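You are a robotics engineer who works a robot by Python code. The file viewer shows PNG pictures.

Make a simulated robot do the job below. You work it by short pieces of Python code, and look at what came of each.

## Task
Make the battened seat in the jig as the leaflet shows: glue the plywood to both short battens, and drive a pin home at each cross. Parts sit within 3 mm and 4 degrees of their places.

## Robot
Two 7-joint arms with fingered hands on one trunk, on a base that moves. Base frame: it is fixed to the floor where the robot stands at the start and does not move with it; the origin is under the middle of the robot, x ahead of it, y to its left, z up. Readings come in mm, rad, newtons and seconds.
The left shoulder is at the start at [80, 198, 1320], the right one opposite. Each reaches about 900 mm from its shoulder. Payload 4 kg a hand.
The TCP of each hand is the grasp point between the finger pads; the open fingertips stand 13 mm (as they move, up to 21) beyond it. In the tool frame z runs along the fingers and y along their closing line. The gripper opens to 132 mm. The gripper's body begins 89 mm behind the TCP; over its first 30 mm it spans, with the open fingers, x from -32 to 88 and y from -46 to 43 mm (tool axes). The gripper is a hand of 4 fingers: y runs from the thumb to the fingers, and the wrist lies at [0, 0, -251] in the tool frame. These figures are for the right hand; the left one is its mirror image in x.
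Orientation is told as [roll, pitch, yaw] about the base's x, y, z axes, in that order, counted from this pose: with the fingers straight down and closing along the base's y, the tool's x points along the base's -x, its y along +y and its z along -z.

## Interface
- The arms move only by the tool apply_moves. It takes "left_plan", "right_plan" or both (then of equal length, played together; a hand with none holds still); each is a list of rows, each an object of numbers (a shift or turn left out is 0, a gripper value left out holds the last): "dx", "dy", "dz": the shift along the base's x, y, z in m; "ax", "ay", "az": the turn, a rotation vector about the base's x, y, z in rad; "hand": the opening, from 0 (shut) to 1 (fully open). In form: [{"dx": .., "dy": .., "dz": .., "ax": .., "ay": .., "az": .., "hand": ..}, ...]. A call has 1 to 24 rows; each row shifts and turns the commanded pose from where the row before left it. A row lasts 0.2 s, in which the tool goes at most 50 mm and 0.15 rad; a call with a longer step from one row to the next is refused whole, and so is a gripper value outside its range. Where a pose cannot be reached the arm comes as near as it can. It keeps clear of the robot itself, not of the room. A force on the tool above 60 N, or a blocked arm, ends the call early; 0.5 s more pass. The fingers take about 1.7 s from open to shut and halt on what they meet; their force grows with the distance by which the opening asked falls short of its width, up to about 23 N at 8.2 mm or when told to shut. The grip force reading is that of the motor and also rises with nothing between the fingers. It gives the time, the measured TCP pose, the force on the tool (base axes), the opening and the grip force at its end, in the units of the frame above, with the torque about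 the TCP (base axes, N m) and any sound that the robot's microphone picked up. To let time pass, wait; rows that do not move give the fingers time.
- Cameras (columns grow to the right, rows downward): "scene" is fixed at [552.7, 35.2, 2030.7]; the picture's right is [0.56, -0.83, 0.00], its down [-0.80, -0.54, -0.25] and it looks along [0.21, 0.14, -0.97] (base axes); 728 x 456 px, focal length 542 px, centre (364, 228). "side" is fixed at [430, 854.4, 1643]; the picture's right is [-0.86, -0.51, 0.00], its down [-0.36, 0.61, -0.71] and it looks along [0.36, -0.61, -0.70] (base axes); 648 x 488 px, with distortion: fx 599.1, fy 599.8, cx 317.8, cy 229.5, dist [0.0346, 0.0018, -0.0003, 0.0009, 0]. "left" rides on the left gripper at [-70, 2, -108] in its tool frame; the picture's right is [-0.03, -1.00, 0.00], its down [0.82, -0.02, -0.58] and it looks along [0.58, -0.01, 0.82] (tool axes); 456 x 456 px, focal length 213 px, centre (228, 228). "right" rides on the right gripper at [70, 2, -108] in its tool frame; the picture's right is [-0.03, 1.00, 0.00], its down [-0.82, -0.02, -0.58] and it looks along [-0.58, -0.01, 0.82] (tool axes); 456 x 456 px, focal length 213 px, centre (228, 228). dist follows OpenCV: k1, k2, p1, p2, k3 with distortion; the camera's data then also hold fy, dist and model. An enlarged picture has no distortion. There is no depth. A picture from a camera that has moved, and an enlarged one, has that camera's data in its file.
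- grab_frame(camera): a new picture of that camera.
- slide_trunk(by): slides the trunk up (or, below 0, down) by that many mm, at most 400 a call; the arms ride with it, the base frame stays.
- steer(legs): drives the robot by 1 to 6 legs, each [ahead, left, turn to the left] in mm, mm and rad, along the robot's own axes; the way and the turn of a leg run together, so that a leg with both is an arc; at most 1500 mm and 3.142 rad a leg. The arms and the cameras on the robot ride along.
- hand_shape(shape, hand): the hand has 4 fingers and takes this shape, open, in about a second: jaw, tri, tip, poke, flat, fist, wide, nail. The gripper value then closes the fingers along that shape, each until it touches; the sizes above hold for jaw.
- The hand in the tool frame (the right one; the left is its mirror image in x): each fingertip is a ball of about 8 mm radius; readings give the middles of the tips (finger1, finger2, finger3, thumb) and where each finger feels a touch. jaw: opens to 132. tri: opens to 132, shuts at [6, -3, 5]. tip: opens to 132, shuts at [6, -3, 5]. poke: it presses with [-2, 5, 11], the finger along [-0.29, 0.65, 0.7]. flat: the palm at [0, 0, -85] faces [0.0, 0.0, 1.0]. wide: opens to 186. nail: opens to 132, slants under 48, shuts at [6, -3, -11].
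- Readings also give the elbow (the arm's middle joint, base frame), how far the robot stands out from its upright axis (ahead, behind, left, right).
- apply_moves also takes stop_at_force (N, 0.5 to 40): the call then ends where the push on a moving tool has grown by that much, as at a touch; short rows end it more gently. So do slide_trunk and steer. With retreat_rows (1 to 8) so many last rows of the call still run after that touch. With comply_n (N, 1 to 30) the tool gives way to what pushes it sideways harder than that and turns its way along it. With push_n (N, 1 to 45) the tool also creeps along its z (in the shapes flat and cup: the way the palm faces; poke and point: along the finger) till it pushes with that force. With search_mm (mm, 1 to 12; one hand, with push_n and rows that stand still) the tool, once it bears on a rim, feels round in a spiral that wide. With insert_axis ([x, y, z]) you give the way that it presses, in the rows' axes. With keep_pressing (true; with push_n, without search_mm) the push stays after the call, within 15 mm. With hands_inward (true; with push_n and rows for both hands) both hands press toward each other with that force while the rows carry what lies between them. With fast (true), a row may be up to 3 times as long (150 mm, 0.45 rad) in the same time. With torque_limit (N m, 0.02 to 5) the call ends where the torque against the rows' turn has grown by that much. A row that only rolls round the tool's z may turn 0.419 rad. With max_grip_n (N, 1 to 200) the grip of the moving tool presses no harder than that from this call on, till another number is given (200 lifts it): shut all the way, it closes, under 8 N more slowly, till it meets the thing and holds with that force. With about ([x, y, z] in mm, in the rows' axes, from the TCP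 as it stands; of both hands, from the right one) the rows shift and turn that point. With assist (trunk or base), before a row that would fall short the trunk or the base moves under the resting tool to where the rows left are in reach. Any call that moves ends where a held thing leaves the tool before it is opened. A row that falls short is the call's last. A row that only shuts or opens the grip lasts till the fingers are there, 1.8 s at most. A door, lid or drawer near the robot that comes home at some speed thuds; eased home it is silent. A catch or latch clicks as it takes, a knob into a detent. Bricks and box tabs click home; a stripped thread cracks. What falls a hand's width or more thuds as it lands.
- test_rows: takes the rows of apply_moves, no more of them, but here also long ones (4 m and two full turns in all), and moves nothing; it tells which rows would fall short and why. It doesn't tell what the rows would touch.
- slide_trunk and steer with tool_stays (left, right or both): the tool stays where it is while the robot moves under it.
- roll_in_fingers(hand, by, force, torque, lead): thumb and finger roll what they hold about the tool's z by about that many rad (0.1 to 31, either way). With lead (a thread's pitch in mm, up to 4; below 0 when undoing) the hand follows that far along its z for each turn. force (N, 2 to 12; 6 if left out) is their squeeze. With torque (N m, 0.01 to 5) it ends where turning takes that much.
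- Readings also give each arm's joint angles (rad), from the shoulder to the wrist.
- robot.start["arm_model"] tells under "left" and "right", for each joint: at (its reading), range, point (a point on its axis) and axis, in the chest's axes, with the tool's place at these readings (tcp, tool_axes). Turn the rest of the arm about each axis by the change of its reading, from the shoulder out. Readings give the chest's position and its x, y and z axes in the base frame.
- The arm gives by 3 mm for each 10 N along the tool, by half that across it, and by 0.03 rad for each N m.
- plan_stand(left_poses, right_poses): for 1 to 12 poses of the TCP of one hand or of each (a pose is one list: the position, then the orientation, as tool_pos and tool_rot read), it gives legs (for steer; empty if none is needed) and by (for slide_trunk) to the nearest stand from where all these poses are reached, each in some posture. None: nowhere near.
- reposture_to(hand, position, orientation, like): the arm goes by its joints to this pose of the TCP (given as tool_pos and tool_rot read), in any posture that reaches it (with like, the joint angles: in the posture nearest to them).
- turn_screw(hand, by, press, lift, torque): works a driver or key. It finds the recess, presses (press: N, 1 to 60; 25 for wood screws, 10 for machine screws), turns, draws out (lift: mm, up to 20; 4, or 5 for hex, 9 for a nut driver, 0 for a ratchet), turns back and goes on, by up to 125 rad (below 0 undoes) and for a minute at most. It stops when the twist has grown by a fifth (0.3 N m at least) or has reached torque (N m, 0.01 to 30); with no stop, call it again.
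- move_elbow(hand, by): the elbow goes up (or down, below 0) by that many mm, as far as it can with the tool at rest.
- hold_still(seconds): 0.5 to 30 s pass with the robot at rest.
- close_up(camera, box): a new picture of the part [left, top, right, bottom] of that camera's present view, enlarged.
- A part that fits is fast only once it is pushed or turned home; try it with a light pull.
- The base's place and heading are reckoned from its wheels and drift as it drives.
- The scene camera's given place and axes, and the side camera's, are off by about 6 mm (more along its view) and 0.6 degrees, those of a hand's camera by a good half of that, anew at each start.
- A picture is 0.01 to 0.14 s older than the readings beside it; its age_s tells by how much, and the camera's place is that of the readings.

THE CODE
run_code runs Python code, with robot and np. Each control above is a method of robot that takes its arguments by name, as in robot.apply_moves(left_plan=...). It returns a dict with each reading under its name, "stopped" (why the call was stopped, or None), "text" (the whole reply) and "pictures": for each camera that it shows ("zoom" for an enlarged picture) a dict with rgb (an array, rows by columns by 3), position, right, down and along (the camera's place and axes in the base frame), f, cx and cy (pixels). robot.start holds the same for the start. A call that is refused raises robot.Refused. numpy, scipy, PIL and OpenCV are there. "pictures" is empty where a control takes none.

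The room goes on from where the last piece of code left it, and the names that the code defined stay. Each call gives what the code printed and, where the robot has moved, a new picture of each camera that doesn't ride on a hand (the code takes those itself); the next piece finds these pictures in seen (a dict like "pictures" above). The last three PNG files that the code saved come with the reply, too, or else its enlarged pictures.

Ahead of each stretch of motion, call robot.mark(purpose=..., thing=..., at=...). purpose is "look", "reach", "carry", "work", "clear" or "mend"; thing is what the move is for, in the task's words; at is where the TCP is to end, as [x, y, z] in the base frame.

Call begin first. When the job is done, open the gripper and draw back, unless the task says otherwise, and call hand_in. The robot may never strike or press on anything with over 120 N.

Request:
begin()

```text
The code runs in /workdir/runs/start0.
t: 0.0
left_tool_pos: [428.4, 314.0, 985.8]
left_tool_rot: [0.001, -0.001, 0.0]
left_contact_force: [0.1, 0.8, 0.4]
left_torque: [0.02, 0.03, 0.01]
left_finger_gap: 131.8
left_grasp_force: 0.0
left_shape: jaw
left_fingertips: [[-18.0, 73.8, 5.4], [18.2, 74.5, 5.1], [18.3, -73.2, 5.0], [-18.2, -73.6, 4.8]]
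left_joint angles: [0.321, -0.572, 1.665, 0.946, 1.213, -2.773, 2.463]
left_elbow: [152.3, 223.4, 1133.9]
right_tool_pos: [616.3, -3.8, 1078.6]
right_tool_rot: [0.0, -0.001, -0.001]
right_contact_force: [-0.4, -0.2, -0.2]
right_torque: [-0.03, -0.03, -0.01]
right_finger_gap: 132.0
right_grasp_force: 0.1
right_shape: jaw
right_fingertips: [[18.4, 74.0, 5.3], [-17.7, 74.5, 5.4], [-17.9, -73.9, 4.4], [17.2, -73.5, 5.0]]
right_joint angles: [-0.346, 0.723, 0.78, 0.56, 1.843, 2.864, 0.618]
right_elbow: [343.4, -102.3, 1217.8]
trunk travel left (down, up): [-730.0, 110.0]
robot x, y, heading: [1.2, 0.5, 0.001]
stands out: [677.0, 275.0, 397.0, 283.0]
chest position: [3.0, 1.7, 1319.9]
chest axes: [[1.0, 0.0, -0.0025], [0.0, 1.0, -0.0008], [0.0025, 0.0008, 1.0]]
at 0 s; pictures: scene, side
```

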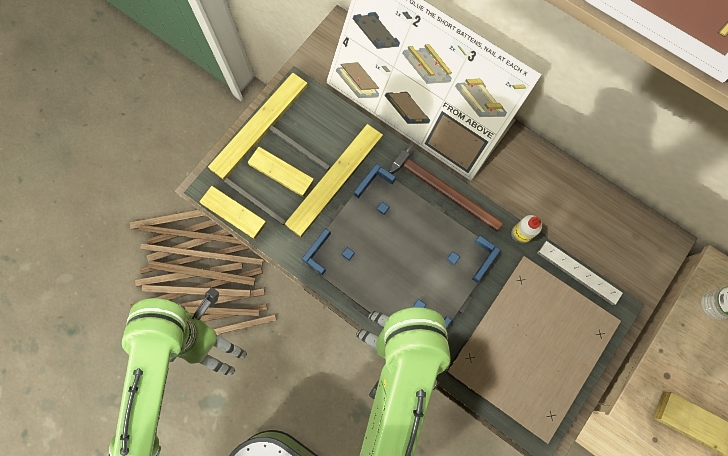

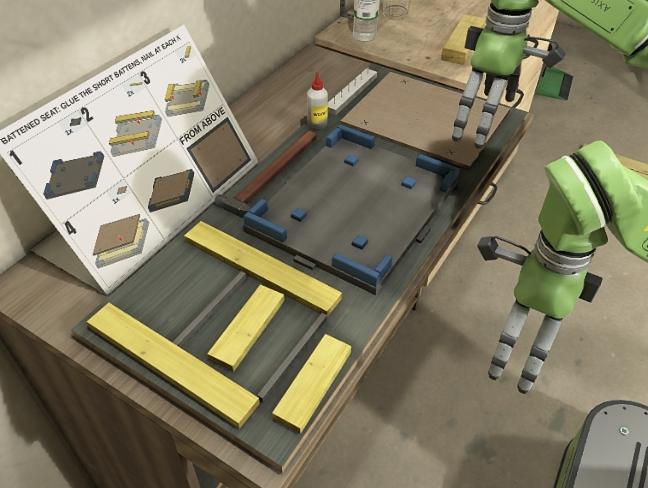

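```python
from PIL import Image
import cv2, json
print(robot.start.keys())
for c,p in robot.start['pictures'].items():
    print(c,{k:(v if k!='rgb' else v.shape) for k,v in p.items()})
print(robot.start['arm_model'])
def save(p,name):
    Image.fromarray(p['rgb'] if isinstance(p,dict) else p).save(name)
r=robot.close_up(camera='side',box=[0,20,270,300]); save(r['pictures']['zoom'],'a.png')
print({k:(v if k!='rgb' else v.shape) for k,v in r['pictures']['zoom'].items()})
r=robot.close_up(camera='scene',box=[320,0,550,185]); save(r['pictures']['zoom'],'b.png')
print(r['text'])
```

```text
dict_keys(['stopped', 'text', 't', 'left_tool_pos', 'left_tool_rot', 'left_contact_force', 'left_torque', 'left_finger_gap', 'left_grasp_force', 'left_shape', 'left_fingertips', 'left_joint angles', 'left_elbow', 'right_tool_pos', 'right_tool_rot', 'right_contact_force', 'right_torque', 'right_finger_gap', 'right_grasp_force', 'right_shape', 'right_fingertips', 'right_joint angles', 'right_elbow', 'trunk travel left (down, up)', 'robot x, y, heading', 'stands out', 'chest position', 'chest axes', 'pictures', 'arm_model'])
scene {'position': array([ 552.7,   35.2, 2030.7]), 'right': array([ 0.5608, -0.8279,  0.    ]), 'down': array([-0.8007, -0.5424, -0.2543]), 'along': array([ 0.2106,  0.1426, -0.9671]), 'f': 542.4, 'cx': 364.0, 'cy': 228.0, 'age_s': 0.109, 'rgb': (456, 728, 3)}
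right {'position': array([ 545.7,   -2.2, 1186.6]), 'right': array([0.026 , 0.9997, 0.0013]), 'down': array([ 0.8161, -0.022 ,  0.5774]), 'along': array([ 0.5773, -0.0139, -0.8164]), 'f': 212.6, 'cx': 228.0, 'cy': 228.0, 'age_s': 0.041, 'rgb': (456, 456, 3)}
left {'position': array([ 499.1,  315.7, 1094.1]), 'right': array([ 0.0244, -0.9997, -0.001 ]), 'down': array([-0.8164, -0.0206,  0.5772]), 'along': array([-0.577 , -0.0133, -0.8167]), 'f': 212.6, 'cx': 228.0, 'cy': 228.0, 'age_s': 0.04, 'rgb': (456, 456, 3)}
side {'position': array([ 430. ,  854.4, 1643. ]), 'right': array([-0.8616, -0.5075,  0.    ]), 'down': array([-0.3575,  0.6069, -0.7099]), 'along': array([ 0.3603, -0.6117, -0.7043]), 'f': 599.1, 'cx': 317.8, 'cy': 229.5, 'fy': 599.8, 'dist': array([ 0.0346,  0.0018, -0.0003,  0.0009,  0.    ]), 'model': 'radial', 'age_s': 0.066, 'rgb': (488, 648, 3)}
{'left': {'at': [0.32132, -0.57212, 1.66487, 0.94649, 1.21388, -2.7728, 2.46301], 'range': [[-1.8675, 1.8675], [-1.15192, 2.16421], [-0.45379, 1.65806], [0.03491, 2.56563], [-2.86234, 2.86234], [-2.86234, 2.86234], [-3.00197, 3.00197]], 'point': [[76.4, 196.3, 100.6], [76.6, 196.4, 0.5], [-9.3, 167.8, -140.9], [148.1, 220.2, -185.8], [246.1, 252.8, -173.5], [421.5, 311.2, -79.3], [421.9, 311.4, -149.3]], 'axis': [[-0.0025, -0.0008, 1.0], [0.3159, -0.9488, 0.0], [0.3159, -0.9488, 0.0], [0.3159, -0.9488, 0.0], [-0.8454, -0.2815, -0.454], [-0.6767, -0.5442, 0.4958], [-0.005, -0.0018, 1.0]], 'slides': [False, False, False, False, False, False, False], 'tcp': [422.8, 311.7, -330.7], 'tool_axes': [[-1.0, 0.0003, -0.005], [0.0003, 1.0, 0.0018], [0.005, 0.0018, -1.0]]}, 'right': {'at': [-0.34627, 0.72257, 0.78034, 0.56025, 1.84254, 2.86461, 0.6182], 'range': [[-1.8675, 1.8675], [-1.15192, 2.16421], [-0.45379, 1.65806], [0.03491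, 2.56563], [-2.86234, 2.86234], [-2.86234, 2.86234], [-3.00197, 3.00197]], 'point': [[76.4, -198.7, 100.2], [76.6, -198.6, 0.2], [181.4, -160.8, -125.5], [341.3, -103.2, -100.5], [438.2, -68.2, -85.8], [609.9, -6.2, 12.8], [610.2, -6.1, -57.2]], 'axis': [[0.0025, 0.0008, -1.0], [0.3394, -0.9407, 0.0001], [0.3394, -0.9407, 0.0001], [0.3394, -0.9407, 0.0001], [0.8276, 0.2986, 0.4752], [0.708, 0.5024, -0.4963], [0.0045, 0.0014, -1.0]], 'slides': [False, False, False, False, False, False, False], 'tcp': [611.1, -5.9, -238.5], 'tool_axes': [[-1.0, 0.0002, -0.0045], [0.0002, 1.0, 0.0014], [0.0045, 0.0014, -1.0]]}}
{'position': array([ 430. ,  854.4, 1643. ]), 'right': array([-0.8616, -0.5075,  0.    ]), 'down': array([-0.3575,  0.6069, -0.7099]), 'along': array([ 0.3603, -0.6117, -0.7043]), 'f': 1048.2, 'cx': 602.5, 'cy': 364.3, 'age_s': 0.066, 'rgb': (488, 648, 3)}
2.46 times; it has an f, cx and cy of its own
at 0 s; pictures: a.png, b.png
```

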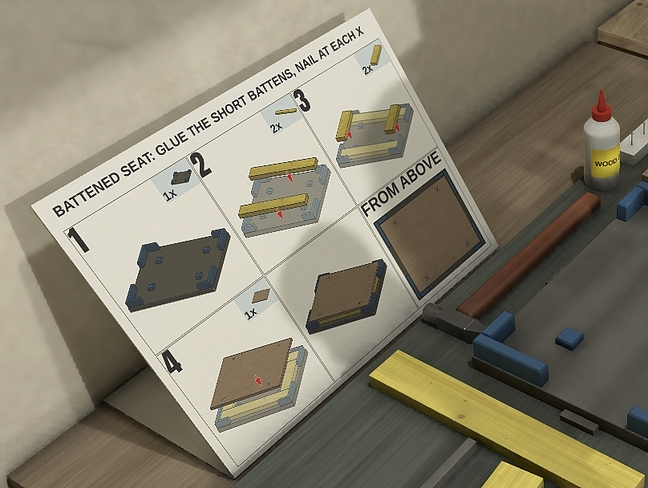

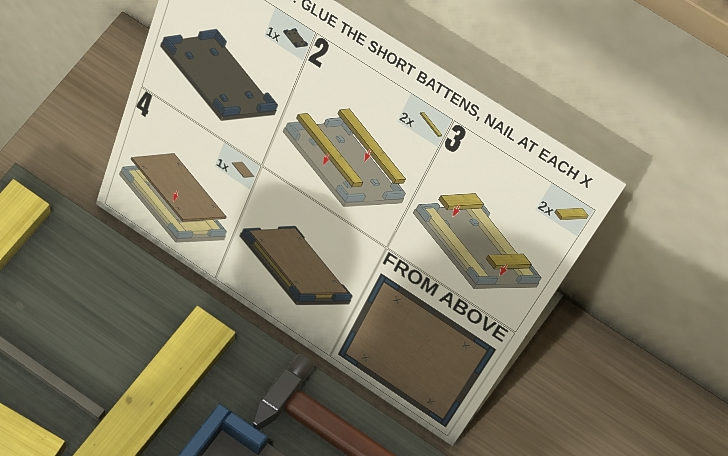

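```python
def zoom(cam,box,name=None):
    r=robot.close_up(camera=cam,box=box); p=r['pictures']['zoom']
    if name: save(p,name)
    return p
z=zoom('scene',[395,25,470,95],'a.png')
z=zoom('scene',[450,50,535,125],'b.png')
z=zoom('scene',[330,45,440,135],'c.png')
```

```text
at 0 s; pictures: a.png, b.png, c.png
```

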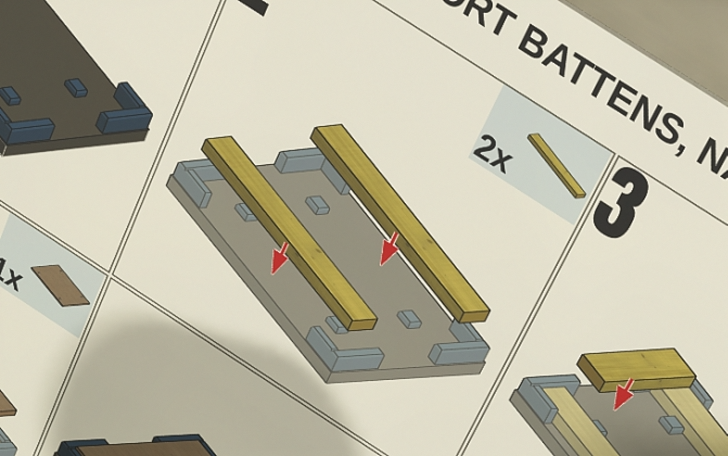

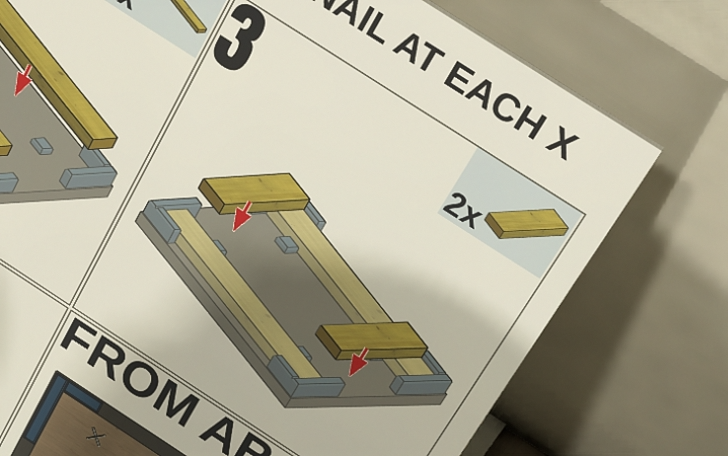

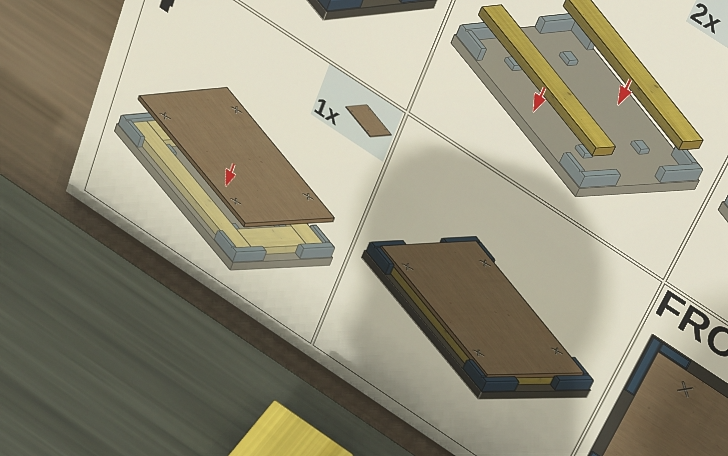

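```python
z=zoom('scene',[290,140,520,330],'a.png')
z=zoom('scene',[500,200,640,315],'b.png')
z=zoom('side',[290,55,400,145],'c.png')
```

```text
at 0 s; pictures: a.png, b.png, c.png
```

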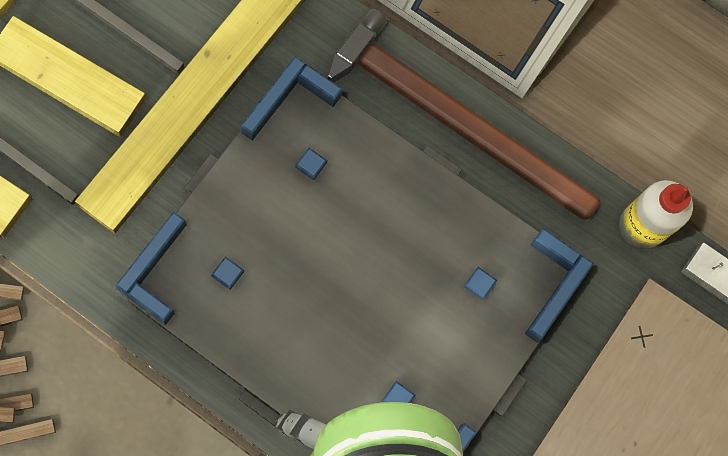

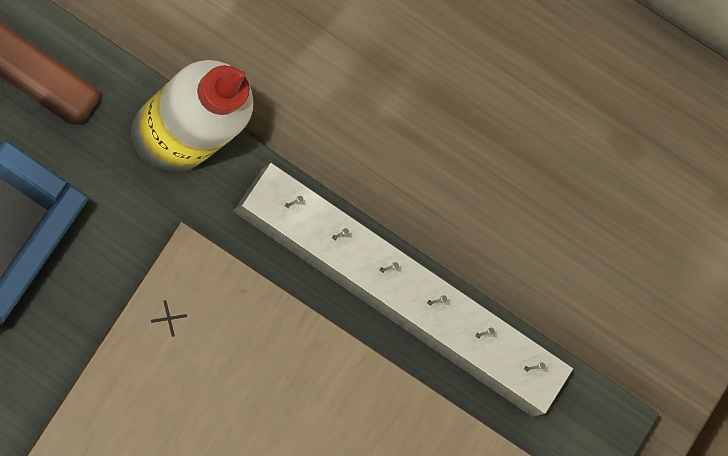

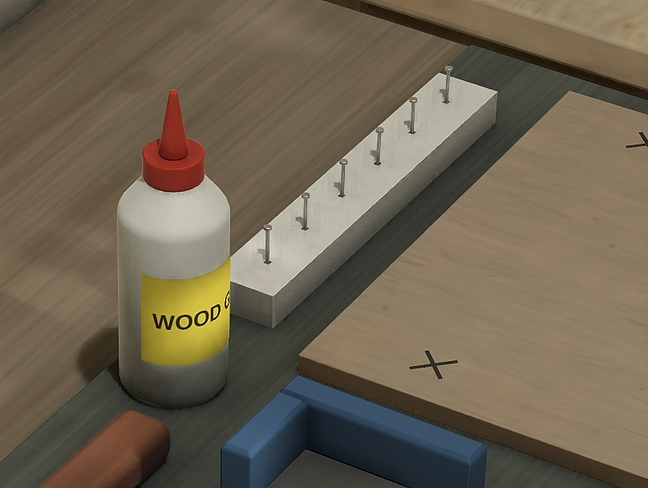

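```python
z=zoom('side',[200,110,480,310],'a.png')
z=zoom('side',[60,205,400,470],'b.png')
z=zoom('side',[320,55,540,200],'c.png')
```

```text
at 0 s; pictures: a.png, b.png, c.png
```

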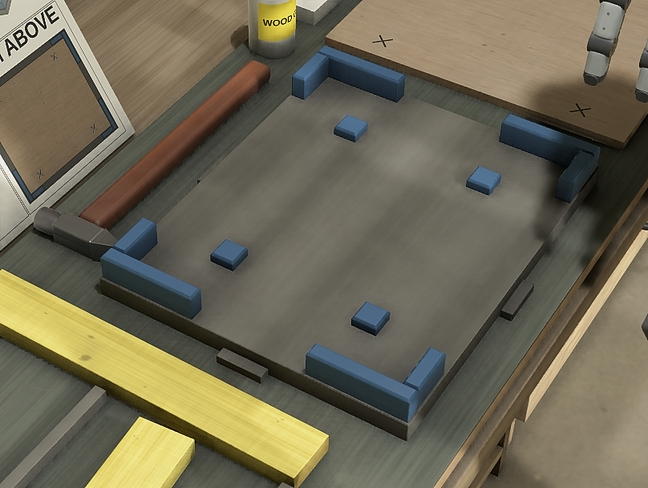

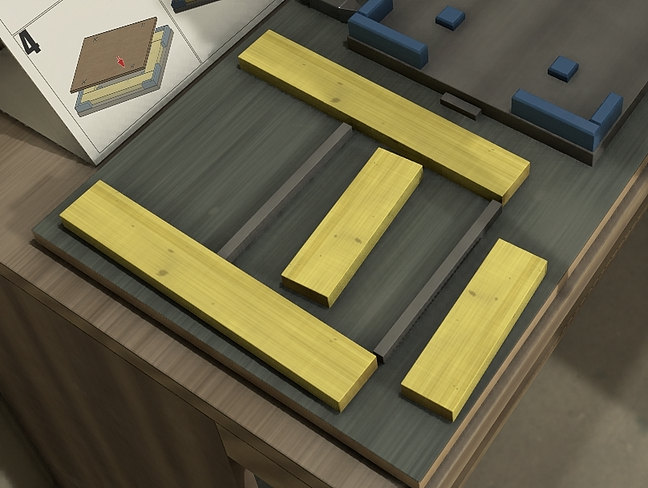

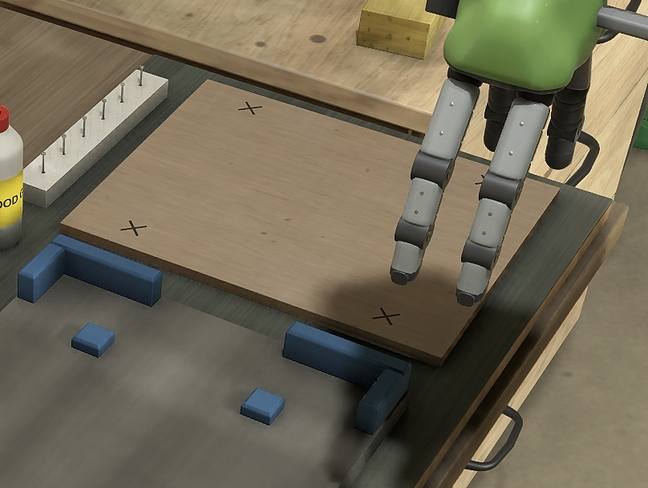

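```python
for c,n in (('left','a.png'),('right','b.png')):
    r=robot.grab_frame(camera=c); p=r['pictures'][c]
    save(cv2.resize(p['rgb'],None,fx=2,fy=2,interpolation=cv2.INTER_CUBIC),n)
z=zoom('scene',[430,240,650,456],'c.png')
```

```text
at 0 s; pictures: a.png, b.png, c.png
```

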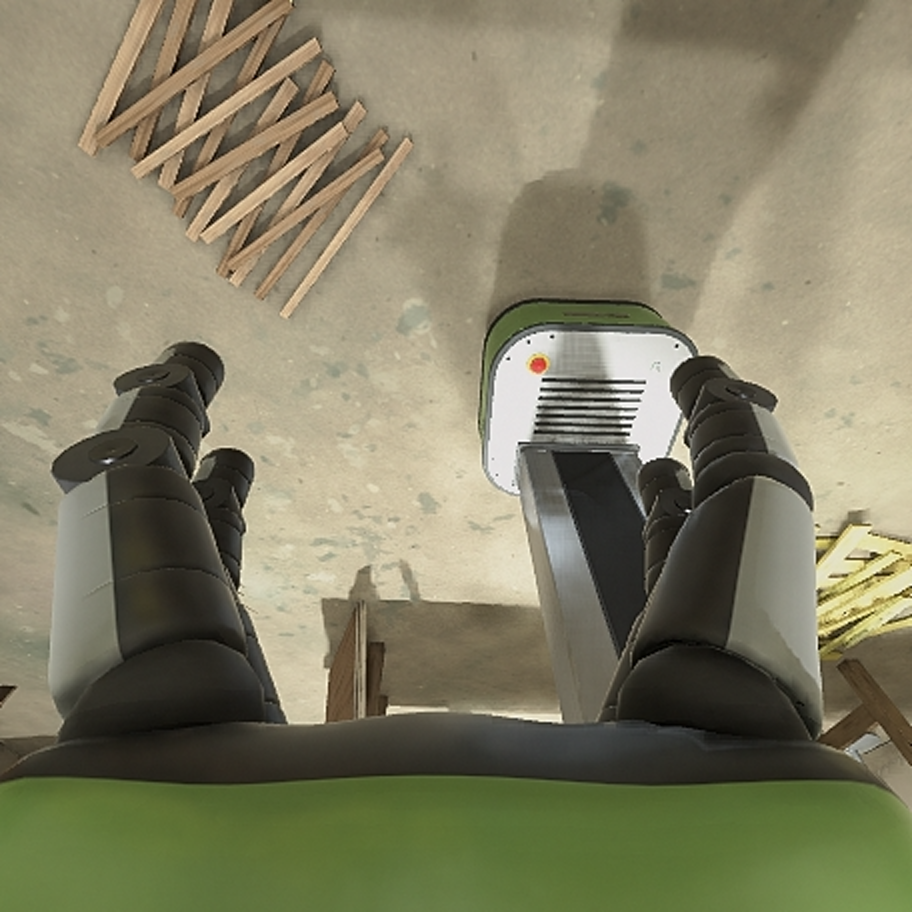

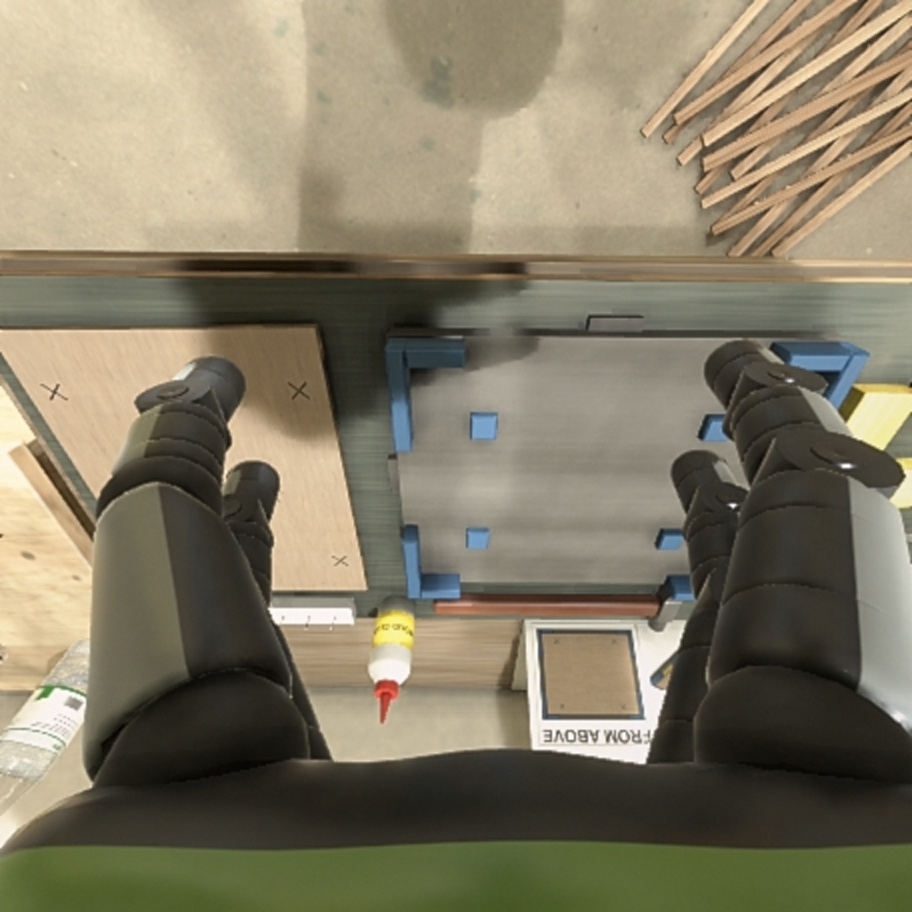

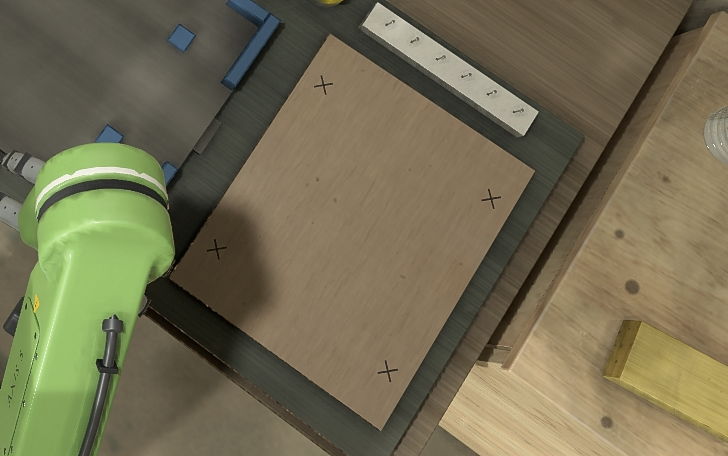

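```python
def ray(p,u,v):
    x=(u-p['cx'])/p['f']; y=(v-p['cy'])/p.get('fy',p['f'])
    if 'dist' in p and p['dist'] is not None:
        K=np.array([[p['f'],0,p['cx']],[0,p.get('fy',p['f']),p['cy']],[0,0,1]])
        x,y=cv2.undistortPoints(np.array([[[u,v]]],float),K,np.array(p['dist']))[0,0]
    d=np.array(p['along'])+x*np.array(p['right'])+y*np.array(p['down'])
    return np.array(p['position'],float),d/np.linalg.norm(d)
def atz(p,u,v,z):
    o,d=ray(p,u,v); return o+d*(z-o[2])/d[2]
def tri(obs):
    A=np.zeros((3,3));b=np.zeros(3);rs=[]
    for p,u,v in obs:
        o,d=ray(p,u,v);M=np.eye(3)-np.outer(d,d);A+=M;b+=M@o;rs.append((o,M))
    X=np.linalg.solve(A,b)
    return X,[float(np.linalg.norm(M@(X-o))) for o,M in rs]
def proj(p,X):
    X=np.asarray(X,float)-np.array(p['position'])
    z=X@np.array(p['along']);x=X@np.array(p['right'])/z;y=X@np.array(p['down'])/z
    if 'dist' in p and p['dist'] is not None:
        k=p['dist'];r2=x*x+y*y;s=1+k[0]*r2+k[1]*r2*r2
        x,y=x*s+2*k[2]*x*y+k[3]*(r2+2*x*x),y*s+k[2]*(r2+2*y*y)+2*k[3]*x*y
    return np.stack([p['cx']+p['f']*x,p['cy']+p.get('fy',p['f'])*y],-1)
S0=robot.start['pictures']
sc,sd,rh=S0['scene'],S0['side'],S0['right']
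for n,a,b in [('cross far-left',(520.5,279.5),(365.5,122.5)),('cross far right',(600,333.5),(402.5,81.5)),('cross near left',(470.5,357.5),(451,152.5)),('blk',(383.5,207.5),(299,213)),('blk2',(348,253),(360,241)),('blk3',(454,258),(351.5,159))]:
    print(n,tri([(sc,*a),(sd,*b)]))
z=zoom('scene',[400,200,521,276]); print({k:(v if k!='rgb' else v.shape) for k,v in z.items()})
z=zoom('scene',[400,200,460,260]); print({k:(v if k!='rgb' else v.shape) for k,v in z.items()})
z=zoom('side',[400,200,508,281]); print({k:(v if k!='rgb' else v.shape) for k,v in z.items()})
```

```text
cross far-left (array([ 893.06929103, -134.79439323,  891.00160226]), [0.39869142196860363, 0.39869142196868995])
cross far right (array([ 890.57024416, -326.37078916,  891.51036033]), [2.93088129879236, 2.9308812987921833])
cross near left (array([ 695.46055284, -130.99785209,  889.12657714]), [1.1319874778806434, 1.1319874778807955])
blk (array([859.85606545, 192.17591615, 902.59231486]), [0.3822119202087191, 0.382211920208632])
blk2 (array([732.9315569 , 198.6597588 , 902.51184088]), [0.9149169295647973, 0.914916929564518])
blk3 (array([851.11944361,   6.8355074 , 903.31865651]), [0.4012731960630261, 0.4012731960631485])
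{'position': array([ 552.7,   35.2, 2030.7]), 'right': array([ 0.5608, -0.8279,  0.    ]), 'down': array([-0.8007, -0.5424, -0.2543]), 'along': array([ 0.2106,  0.1426, -0.9671]), 'f': 3254.3, 'cx': -215.0, 'cy': 168.0, 'age_s': 0.109, 'rgb': (456, 728, 3)}
{'position': array([ 552.7,   35.2, 2030.7]), 'right': array([ 0.5608, -0.8279,  0.    ]), 'down': array([-0.8007, -0.5424, -0.2543]), 'along': array([ 0.2106,  0.1426, -0.9671]), 'f': 4122.1, 'cx': -137.6, 'cy': 212.8, 'age_s': 0.109, 'rgb': (456, 728, 3)}
{'position': array([ 430. ,  854.4, 1643. ]), 'right': array([-0.8616, -0.5075,  0.    ]), 'down': array([-0.3575,  0.6069, -0.7099]), 'along': array([ 0.3603, -0.6117, -0.7043]), 'f': 3614.4, 'cx': -494.9, 'cy': 177.4, 'age_s': 0.066, 'rgb': (488, 648, 3)}
at 0 s; pictures: 016_zoom.png, 017_zoom.png, 018_zoom.png
```

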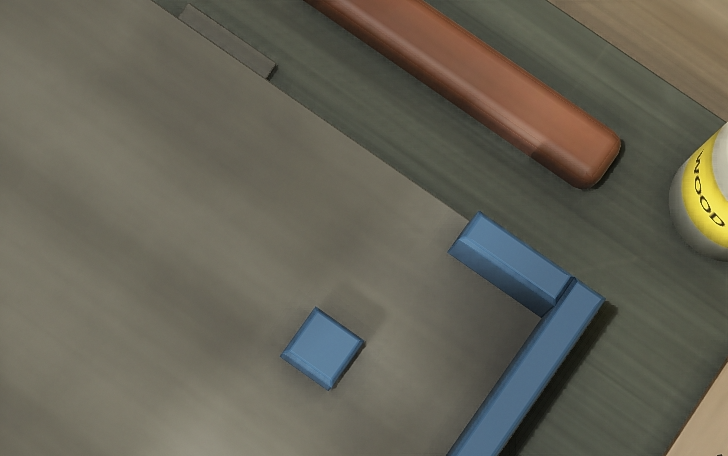

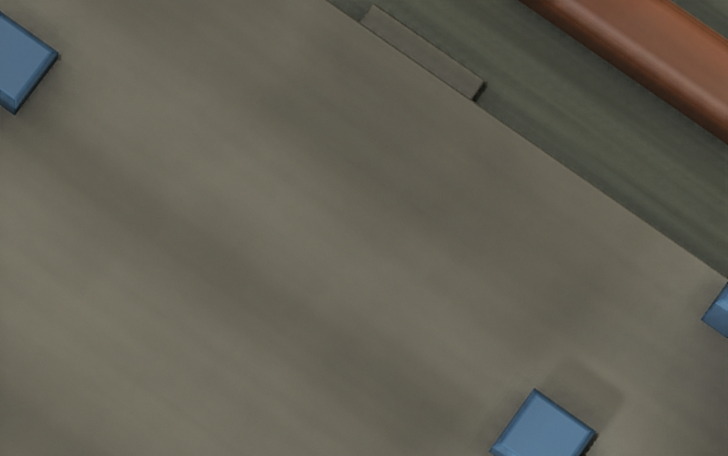

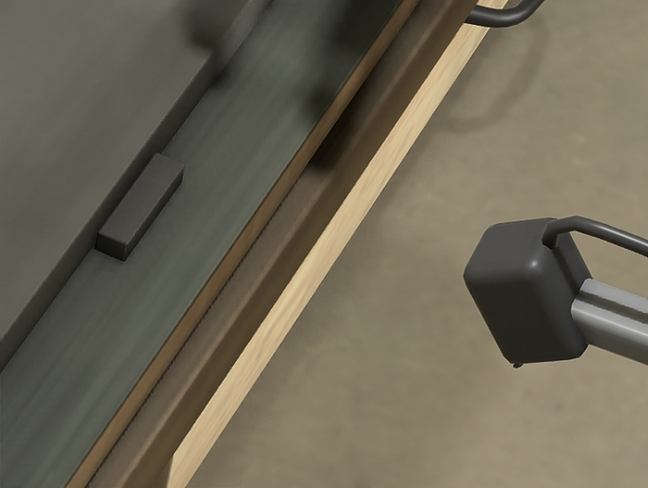

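```python
import os,glob
def mosaic(cam,box,k=6):
    base=robot.grab_frame(camera=cam)['pictures'][cam]
    H,W=base['rgb'].shape[:2]
    F=base['f']*k; CX=(base['cx']-box[0])*k; CY=(base['cy']-box[1])*k
    out=np.zeros((int((box[3]-box[1])*k),int((box[2]-box[0])*k),3),np.uint8)
    w,h=W/k,H/k
    xs=np.linspace(box[0],max(box[0],box[2]-w),int(np.ceil(max(0,box[2]-box[0]-w)/(w*0.93)))+1)
    ys=np.linspace(box[1],max(box[1],box[3]-h),int(np.ceil(max(0,box[3]-box[1]-h)/(h*0.93)))+1)
    for x in xs:
        for y in ys:
            x0=min(x,W-w);y0=min(y,H-h)
            z=robot.close_up(camera=cam,box=[x0,y0,x0+w,y0+h])['pictures']['zoom']
            s=F/z['f']
            M=np.array([[s,0,CX-s*z['cx']+0.5*s-0.5],[0,s,CY-s*z['cy']+0.5*s-0.5]])
            t=cv2.warpAffine(z['rgb'],M,out.shape[1::-1],flags=cv2.INTER_LINEAR)
            m=cv2.warpAffine(np.full((H,W),255,np.uint8),M,out.shape[1::-1],flags=cv2.INTER_LINEAR)
            out[m==255]=t[m==255]
    return dict(rgb=out,position=z['position'],right=z['right'],down=z['down'],along=z['along'],f=F,cx=CX,cy=CY)
def ortho(p,x0,x1,y0,y1,z,s=2.0,grid=0):
    # picture: up=+x, left=+y
    H=int((x1-x0)*s);W=int((y1-y0)*s)
    xs=x1-(np.arange(H)+.5)/s; ys=y1-(np.arange(W)+.5)/s
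    X=np.stack(np.broadcast_arrays(xs[:,None],ys[None,:],z),-1)
    uv=proj(p,X.reshape(-1,3)).reshape(H,W,2).astype(np.float32)-0.5
    im=cv2.remap(p['rgb'],uv[...,0],uv[...,1],cv2.INTER_CUBIC)
    if grid:
        ov=im.copy()
        for x in np.arange(np.ceil(x0/grid)*grid,x1,grid):
            r=int(round((x1-x)*s-.5));cv2.line(ov,(0,r),(W,r),(0,255,255),1)
        for y in np.arange(np.ceil(y0/grid)*grid,y1,grid):
            c=int(round((y1-y)*s-.5));cv2.line(ov,(c,0),(c,H),(0,255,255),1)
        im=cv2.addWeighted(im,.75,ov,.25,0)
        for x in np.arange(np.ceil(x0/grid)*grid,x1,grid):
            cv2.putText(im,'%d'%x,(0,int((x1-x)*s)-2),0,.4,(255,255,255),1)
        for y in np.arange(np.ceil(y0/grid)*grid,y1,grid):
            cv2.putText(im,'%d'%y,(int((y1-y)*s)+1,11),0,.4,(255,255,255),1)
    return im
M0=mosaic('scene',[170,60,660,456]); M1=mosaic('side',[60,55,550,480])
save(ortho(M0,590,1050,-420,680,900,1.4,50),'a.png'); save(ortho(M1,590,1050,-420,680,900,1.4,50),'b.png')
```

```text
at 0 s; pictures: a.png, b.png
```

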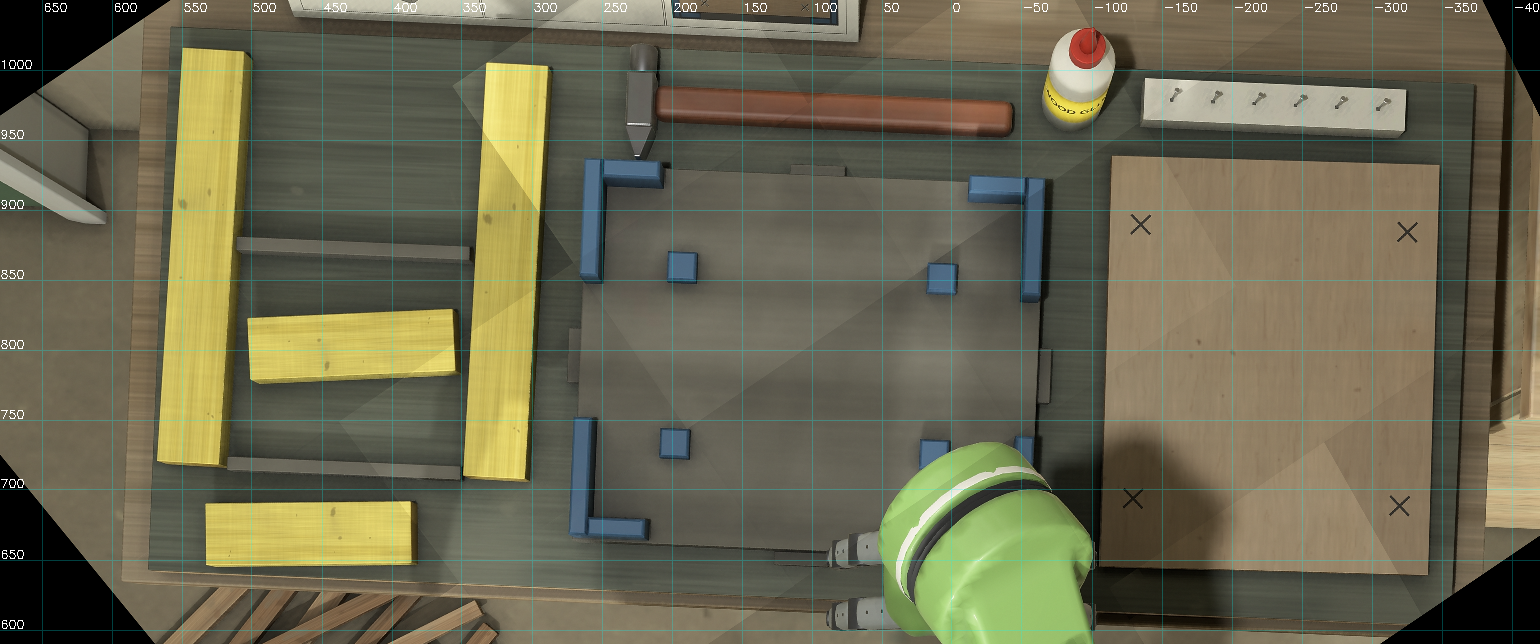

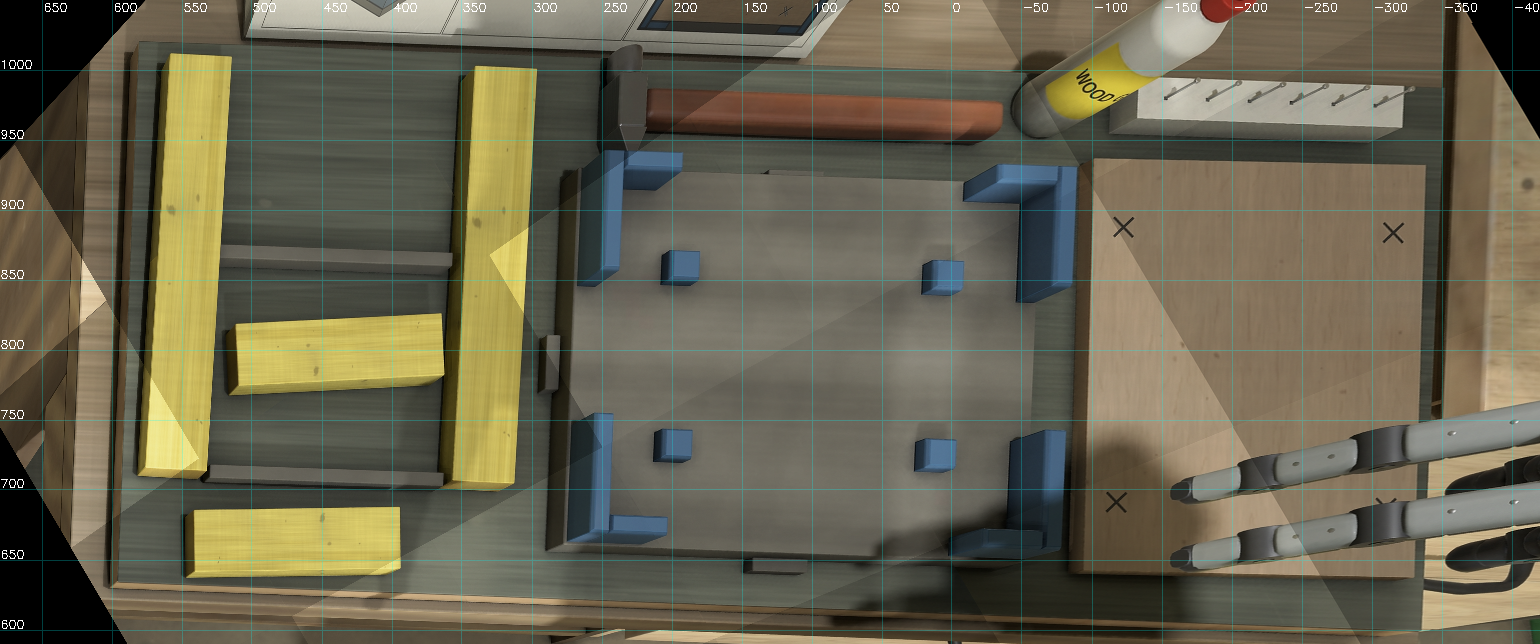

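```python
z=zoom('side',[430,125,520,190],'a.png')
z=zoom('right',[90,130,250,240],'b.png')
z=zoom('side',[200,170,300,250],'c.png')
for uv in [(130,225),(200,210),(275,318),(215,335),(135,285),(262,262)]:
    print(uv,atz(sc,*uv,0).round())
lf=S0['left']
for uv in [(143,158),(206,70),(45,76),(146,3),(243,165),(347,175),(270,150),(325,152)]:
    print('L',uv,atz(lf,*uv,0).round(), atz(lf,*uv,250).round())
```

```text
(130, 225) [ 496. 1092.    0.]
(200, 210) [696. 906.   0.]
(275, 318) [524. 414.  -0.]
(215, 335) [350. 560.   0.]
(135, 285) [327. 924.   0.]
(262, 262) [666. 581.   0.]
L (143, 158) [153. 743.   0.] [232. 645. 250.]
L (206, 70) [523. 408.   0.] [518. 387. 250.]
L (45, 76) [ 486. 1083.    0.] [489. 908. 250.]
L (146, 3) [712. 618.   0.] [663. 549. 250.]
L (243, 165) [130. 230.   0.] [214. 249. 250.]
L (347, 175) [  90. -331.    0.] [ 183. -183.  250.]
L (270, 150) [209. 100.   0.] [275. 149. 250.]
L (325, 152) [ 206. -178.    0.] [273. -65. 250.]
at 0 s; pictures: a.png, b.png, c.png
```

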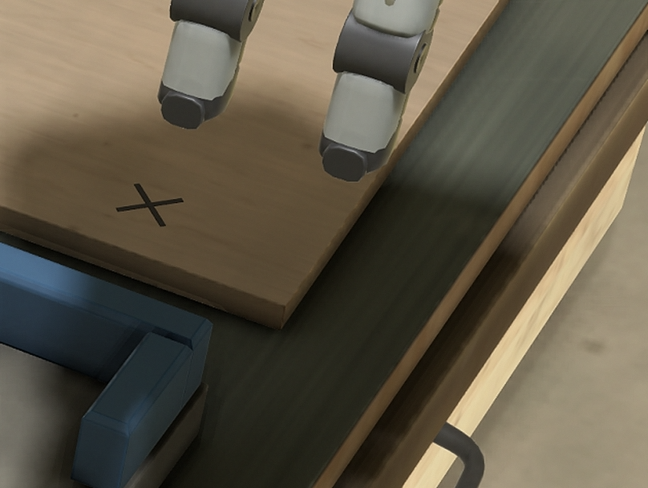

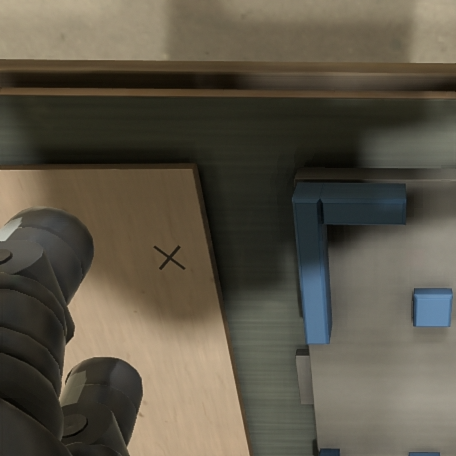

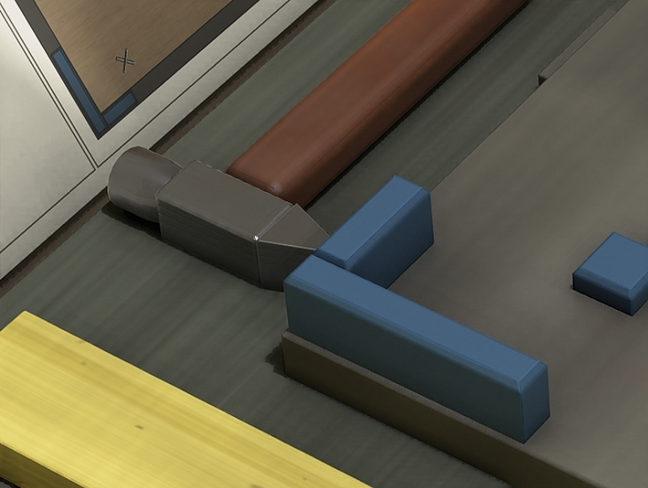

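```python
def tiles(items,half=50,k=2,cols=7):
    # items: (label,pic,X or uv)
    ts=[];cs=[]
    for lab,p,X in items:
        uv=proj(p,X) if len(X)==3 else np.array(X,float)
        c=np.round(uv).astype(int);cs.append(c)
        M=np.array([[k,0,-(c[0]-half)*k+(k-1)/2],[0,k,-(c[1]-half)*k+(k-1)/2]],float)
        t=cv2.warpAffine(p['rgb'],M,(2*half*k,2*half*k),flags=cv2.INTER_CUBIC)
        n=2*half*k;m=half*k
        for a,b in (((m-9,m),(m-3,m)),((m+3,m),(m+9,m)),((m,m-9),(m,m-3)),((m,m+3),(m,m+9))): cv2.line(t,a,b,(255,0,255),1)
        cv2.putText(t,lab,(2,12),0,.45,(0,255,255),1); t[0,:]=255;t[:,0]=255
        ts.append(t)
    while len(ts)%cols: ts.append(np.zeros_like(ts[0]))
    im=np.vstack([np.hstack(ts[i:i+cols]) for i in range(0,len(ts),cols)])
    def pick(i,X,Y):  # X,Y in whole picture
        n=2*half*k
        return (items[i][1],cs[i][0]-half+(X-(i%cols)*n)/k,cs[i][1]-half+(Y-(i//cols)*n)/k)
    return im,pick
P={}
def o2(p,c,r,z=900,s=1.4,x1=1050,y1=680): return proj(p,[x1-r/s,y1-c/s,z])
pts={'A1':((183,48),(171,54)),'A2':((245,51),(232,57)),'A3':((157,460),(149,466)),'A4':((219,464),(210,469)),
'B1':((487,63),(475,66)),'B2':((549,66),(537,69)),'B3':((463,476),(453,480)),'B4':((525,479),(514,484)),
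'P1':((1112,156),(1095,158)),'P2':((1440,165),(1425,165)),'P4':((1428,574),(1414,577)),
'S1':((238,238),(222,246)),'S2':((469,247),(452,253)),'S3':((460,467),(443,473))}
items=[]
for n,(a,b) in pts.items():
    items+= [(n+'sc',M0,o2(M0,*a))]
for n,(a,b) in pts.items():
    items+= [(n+'sd',M1,o2(M1,*b))]
im,pick=tiles(items); save(im,'a.png')
for n,(a,b) in pts.items():
    X,e=tri([(M0,*o2(M0,*a)),(M1,*o2(M1,*b))]);print(n,X.round(1),np.round(e,1))
```

```text
A1 [1019.7  553.8  889.8] [0.3 0.3]
A2 [1017.8  509.3  889.3] [0.2 0.2]
A3 [721.4 570.9 892.5] [1.3 1.3]
A4 [719.  526.6 892.1] [0.9 0.9]
B1 [1009.   334.6  891.3] [0.5 0.5]
B2 [1006.8  289.9  891.5] [0.4 0.4]
B3 [710.6 351.3 892.3] [0.5 0.5]
B4 [708.3 306.8 891.6] [0.8 0.8]
P1 [ 943.1 -115.4  889.7] [1. 1.]
P2 [ 936.3 -351.1  891.7] [1.4 1.4]
P4 [ 640.4 -342.7  892.1] [0.2 0.2]
S1 [883.3 515.4 886.4] [0.8 0.8]
S2 [877.1 348.4 887.1] [0.2 0.2]
S3 [717.8 354.9 886.9] [0.6 0.6]
at 0 s; pictures: a.png
```

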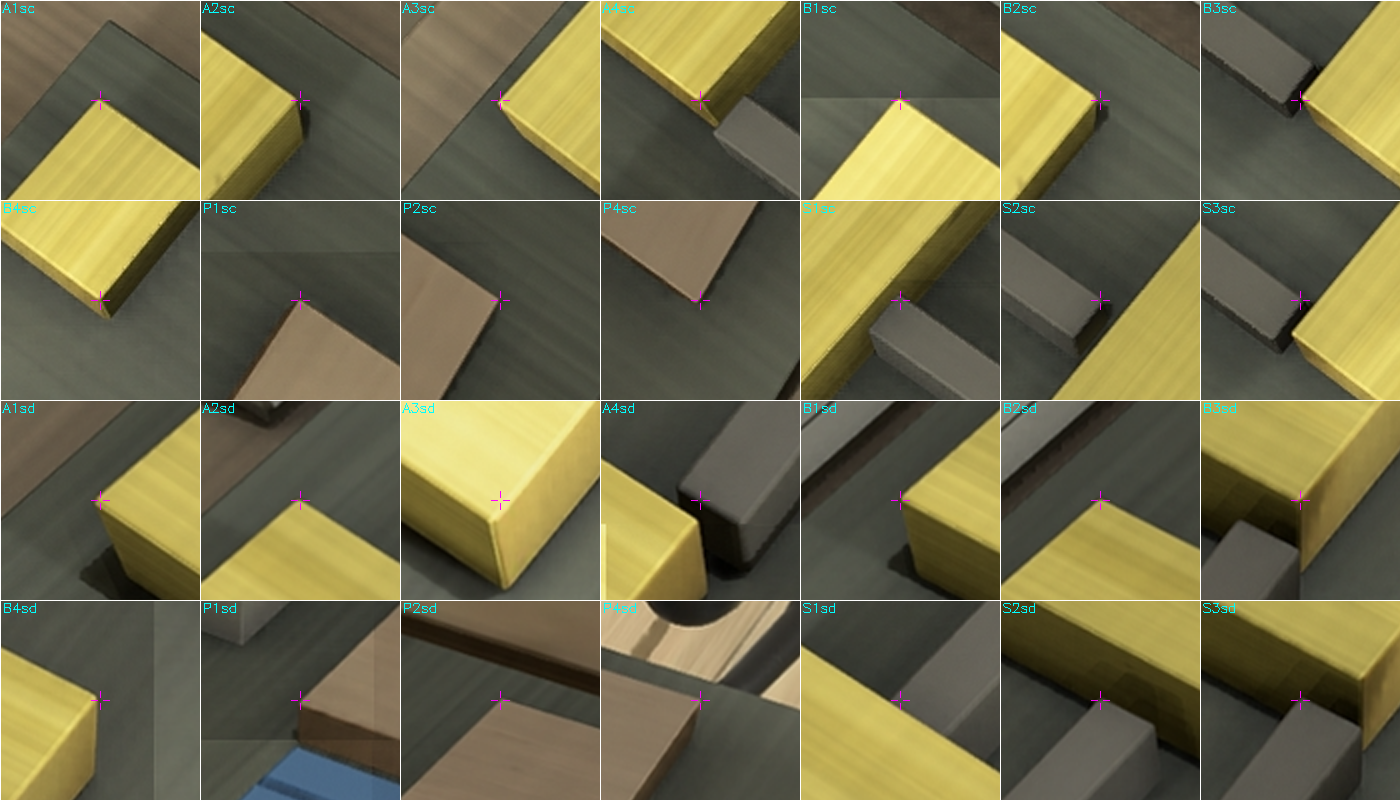

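```python
from scipy.spatial.transform import Rotation as Rot
from scipy.optimize import least_squares
AM=robot.start['arm_model']
R0=np.diag([-1.,1,-1])
def rv(v): return Rot.from_rotvec(v).as_matrix()
def Rx(d): return rv([np.radians(d),0,0])
def Ry(d): return rv([0,np.radians(d),0])
def Rz(d): return rv([0,0,np.radians(d)])
def rpy2R(r): return Rot.from_euler('xyz',r).as_matrix()@R0
def R2rpy(R): return Rot.from_matrix(R@R0.T).as_euler('xyz')
def rod(a,t):
    K=np.array([[0,-a[2],a[1]],[a[2],0,-a[0]],[-a[1],a[0],0]]);return np.eye(3)+np.sin(t)*K+(1-np.cos(t))*K@K
for h in AM:
    m=AM[h]; m['A']=np.array(m['axis'])/np.linalg.norm(m['axis'],axis=1)[:,None]; m['P']=np.array(m['point']); m['lo'],m['hi']=np.array(m['range']).T
    u,_,vt=np.linalg.svd(np.array(m['tool_axes']).T); m['R']=u@vt
def fk(h,q):
    m=AM[h];R=np.eye(3);t=np.zeros(3);ps=[];ax=[]
    for i in range(7):
        ps.append(R@m['P'][i]+t);ax.append(R@m['A'][i])
        Ri=rod(m['A'][i],q[i]-m['at'][i]); t=t+R@(m['P'][i]-Ri@m['P'][i]); R=R@Ri
    return R@np.array(m['tcp'])+t,R@m['R'],np.array(ps),np.array(ax)
def ik(h,p,R,q0,ch=(0,0,1320,0),it=60,marg=0.03):
    m=AM[h];C=Rz(ch[3]);p=C.T@(np.array(p,float)-np.array(ch[:3]));R=C.T@R;q=np.array(q0,float)
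    lo,hi=m['lo']+marg,m['hi']-marg
    for k in range(it):
        pp,RR,ps,ax=fk(h,q)
        e=np.r_[(p-pp)/300,Rot.from_matrix(R@RR.T).as_rotvec()]
        if np.linalg.norm(e)<1e-4: break
        J=np.vstack([np.cross(ax,pp-ps).T/300,ax.T])
        for _ in range(3):
            dq=J.T@np.linalg.solve(J@J.T+1e-3*np.eye(6),e)
            bad=((q<=lo+1e-9)&(dq<0))|((q>=hi-1e-9)&(dq>0))
            if not bad.any(): break
            J[:,bad]=0
        dq*=min(1,0.4/max(1e-9,np.abs(dq).max())); q=np.clip(q+dq,lo,hi)
    return q,np.linalg.norm(e[:3])*300,np.linalg.norm(e[3:])
rng=np.random.default_rng(0)
def iks(h,p,R,ch,n=12):
    m=AM[h];out=[]
    for k in range(n):
        q,a,b=ik(h,p,R,rng.uniform(m['lo'],m['hi']),ch)
        if a<1 and b<.01: out.append(q)
    return out
for h in AM:
    print(h,fk(h,AM[h]['at'])[:2])
    qs=rng.uniform(AM[h]['lo'],AM[h]['hi'],(3000,7)); print(max(np.linalg.norm(fk(h,q)[2][5]-fk(h,q)[2][1]) for q in qs))
def pose(p,R): return list(map(float,p))+list(map(float,R2rpy(R)))
r=robot.plan_stand(left_poses=[pose([868,540,885],Rz(-2)@R0),pose([890,100,895],Rz(-92)@R0),pose([670,460,885],Rz(-90)@R0),pose([970,160,885],Rz(-92)@R0)],right_poses=[pose([975,-160,910],Ry(-45)@R0),pose([790,-350,885],R0)])
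print(r)
```

```text
left (array([ 422.8,  311.7, -330.7]), array([[-9.99987455e-01,  2.95495846e-04,  5.00019917e-03],
       [ 3.04495655e-04,  9.99998335e-01,  1.79922452e-03],
       [-4.99965918e-03,  1.80072449e-03, -9.99985880e-01]]))
646.9591335639667
right (array([ 611.1,   -5.9, -238.5]), array([[-9.99989855e-01,  1.96847828e-04,  4.50008994e-03],
       [ 2.03147722e-04,  9.99999000e-01,  1.39953443e-03],
       [-4.49980994e-03,  1.40043442e-03, -9.99988895e-01]]))
646.9341673231283
{'stopped': None, 'text': 'legs: [[450.0, 0.0, 0.0]]\nby: 0.0', 'legs': [[450.0, 0.0, 0.0]], 'by': 0.0, 'pictures': {}}
at 0 s; pictures: scene, side
```

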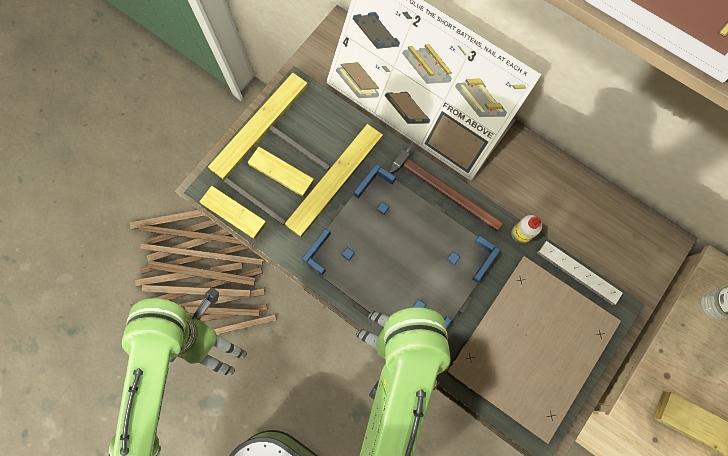

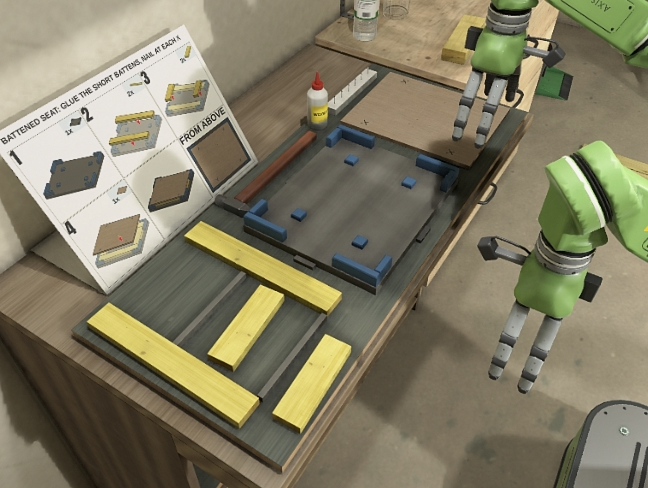

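```python
zl=zoom('side',[440,135,648,400],'a.png')
zs=zoom('scene',[110,275,260,385],'b.png')
zp=zoom('side',[325,62,385,112],'c.png')
print(zl['f'],zs['f'],zp['f'])
```

```text
1107.9 2248.4 5877.3
at 0 s; pictures: a.png, b.png, c.png
```

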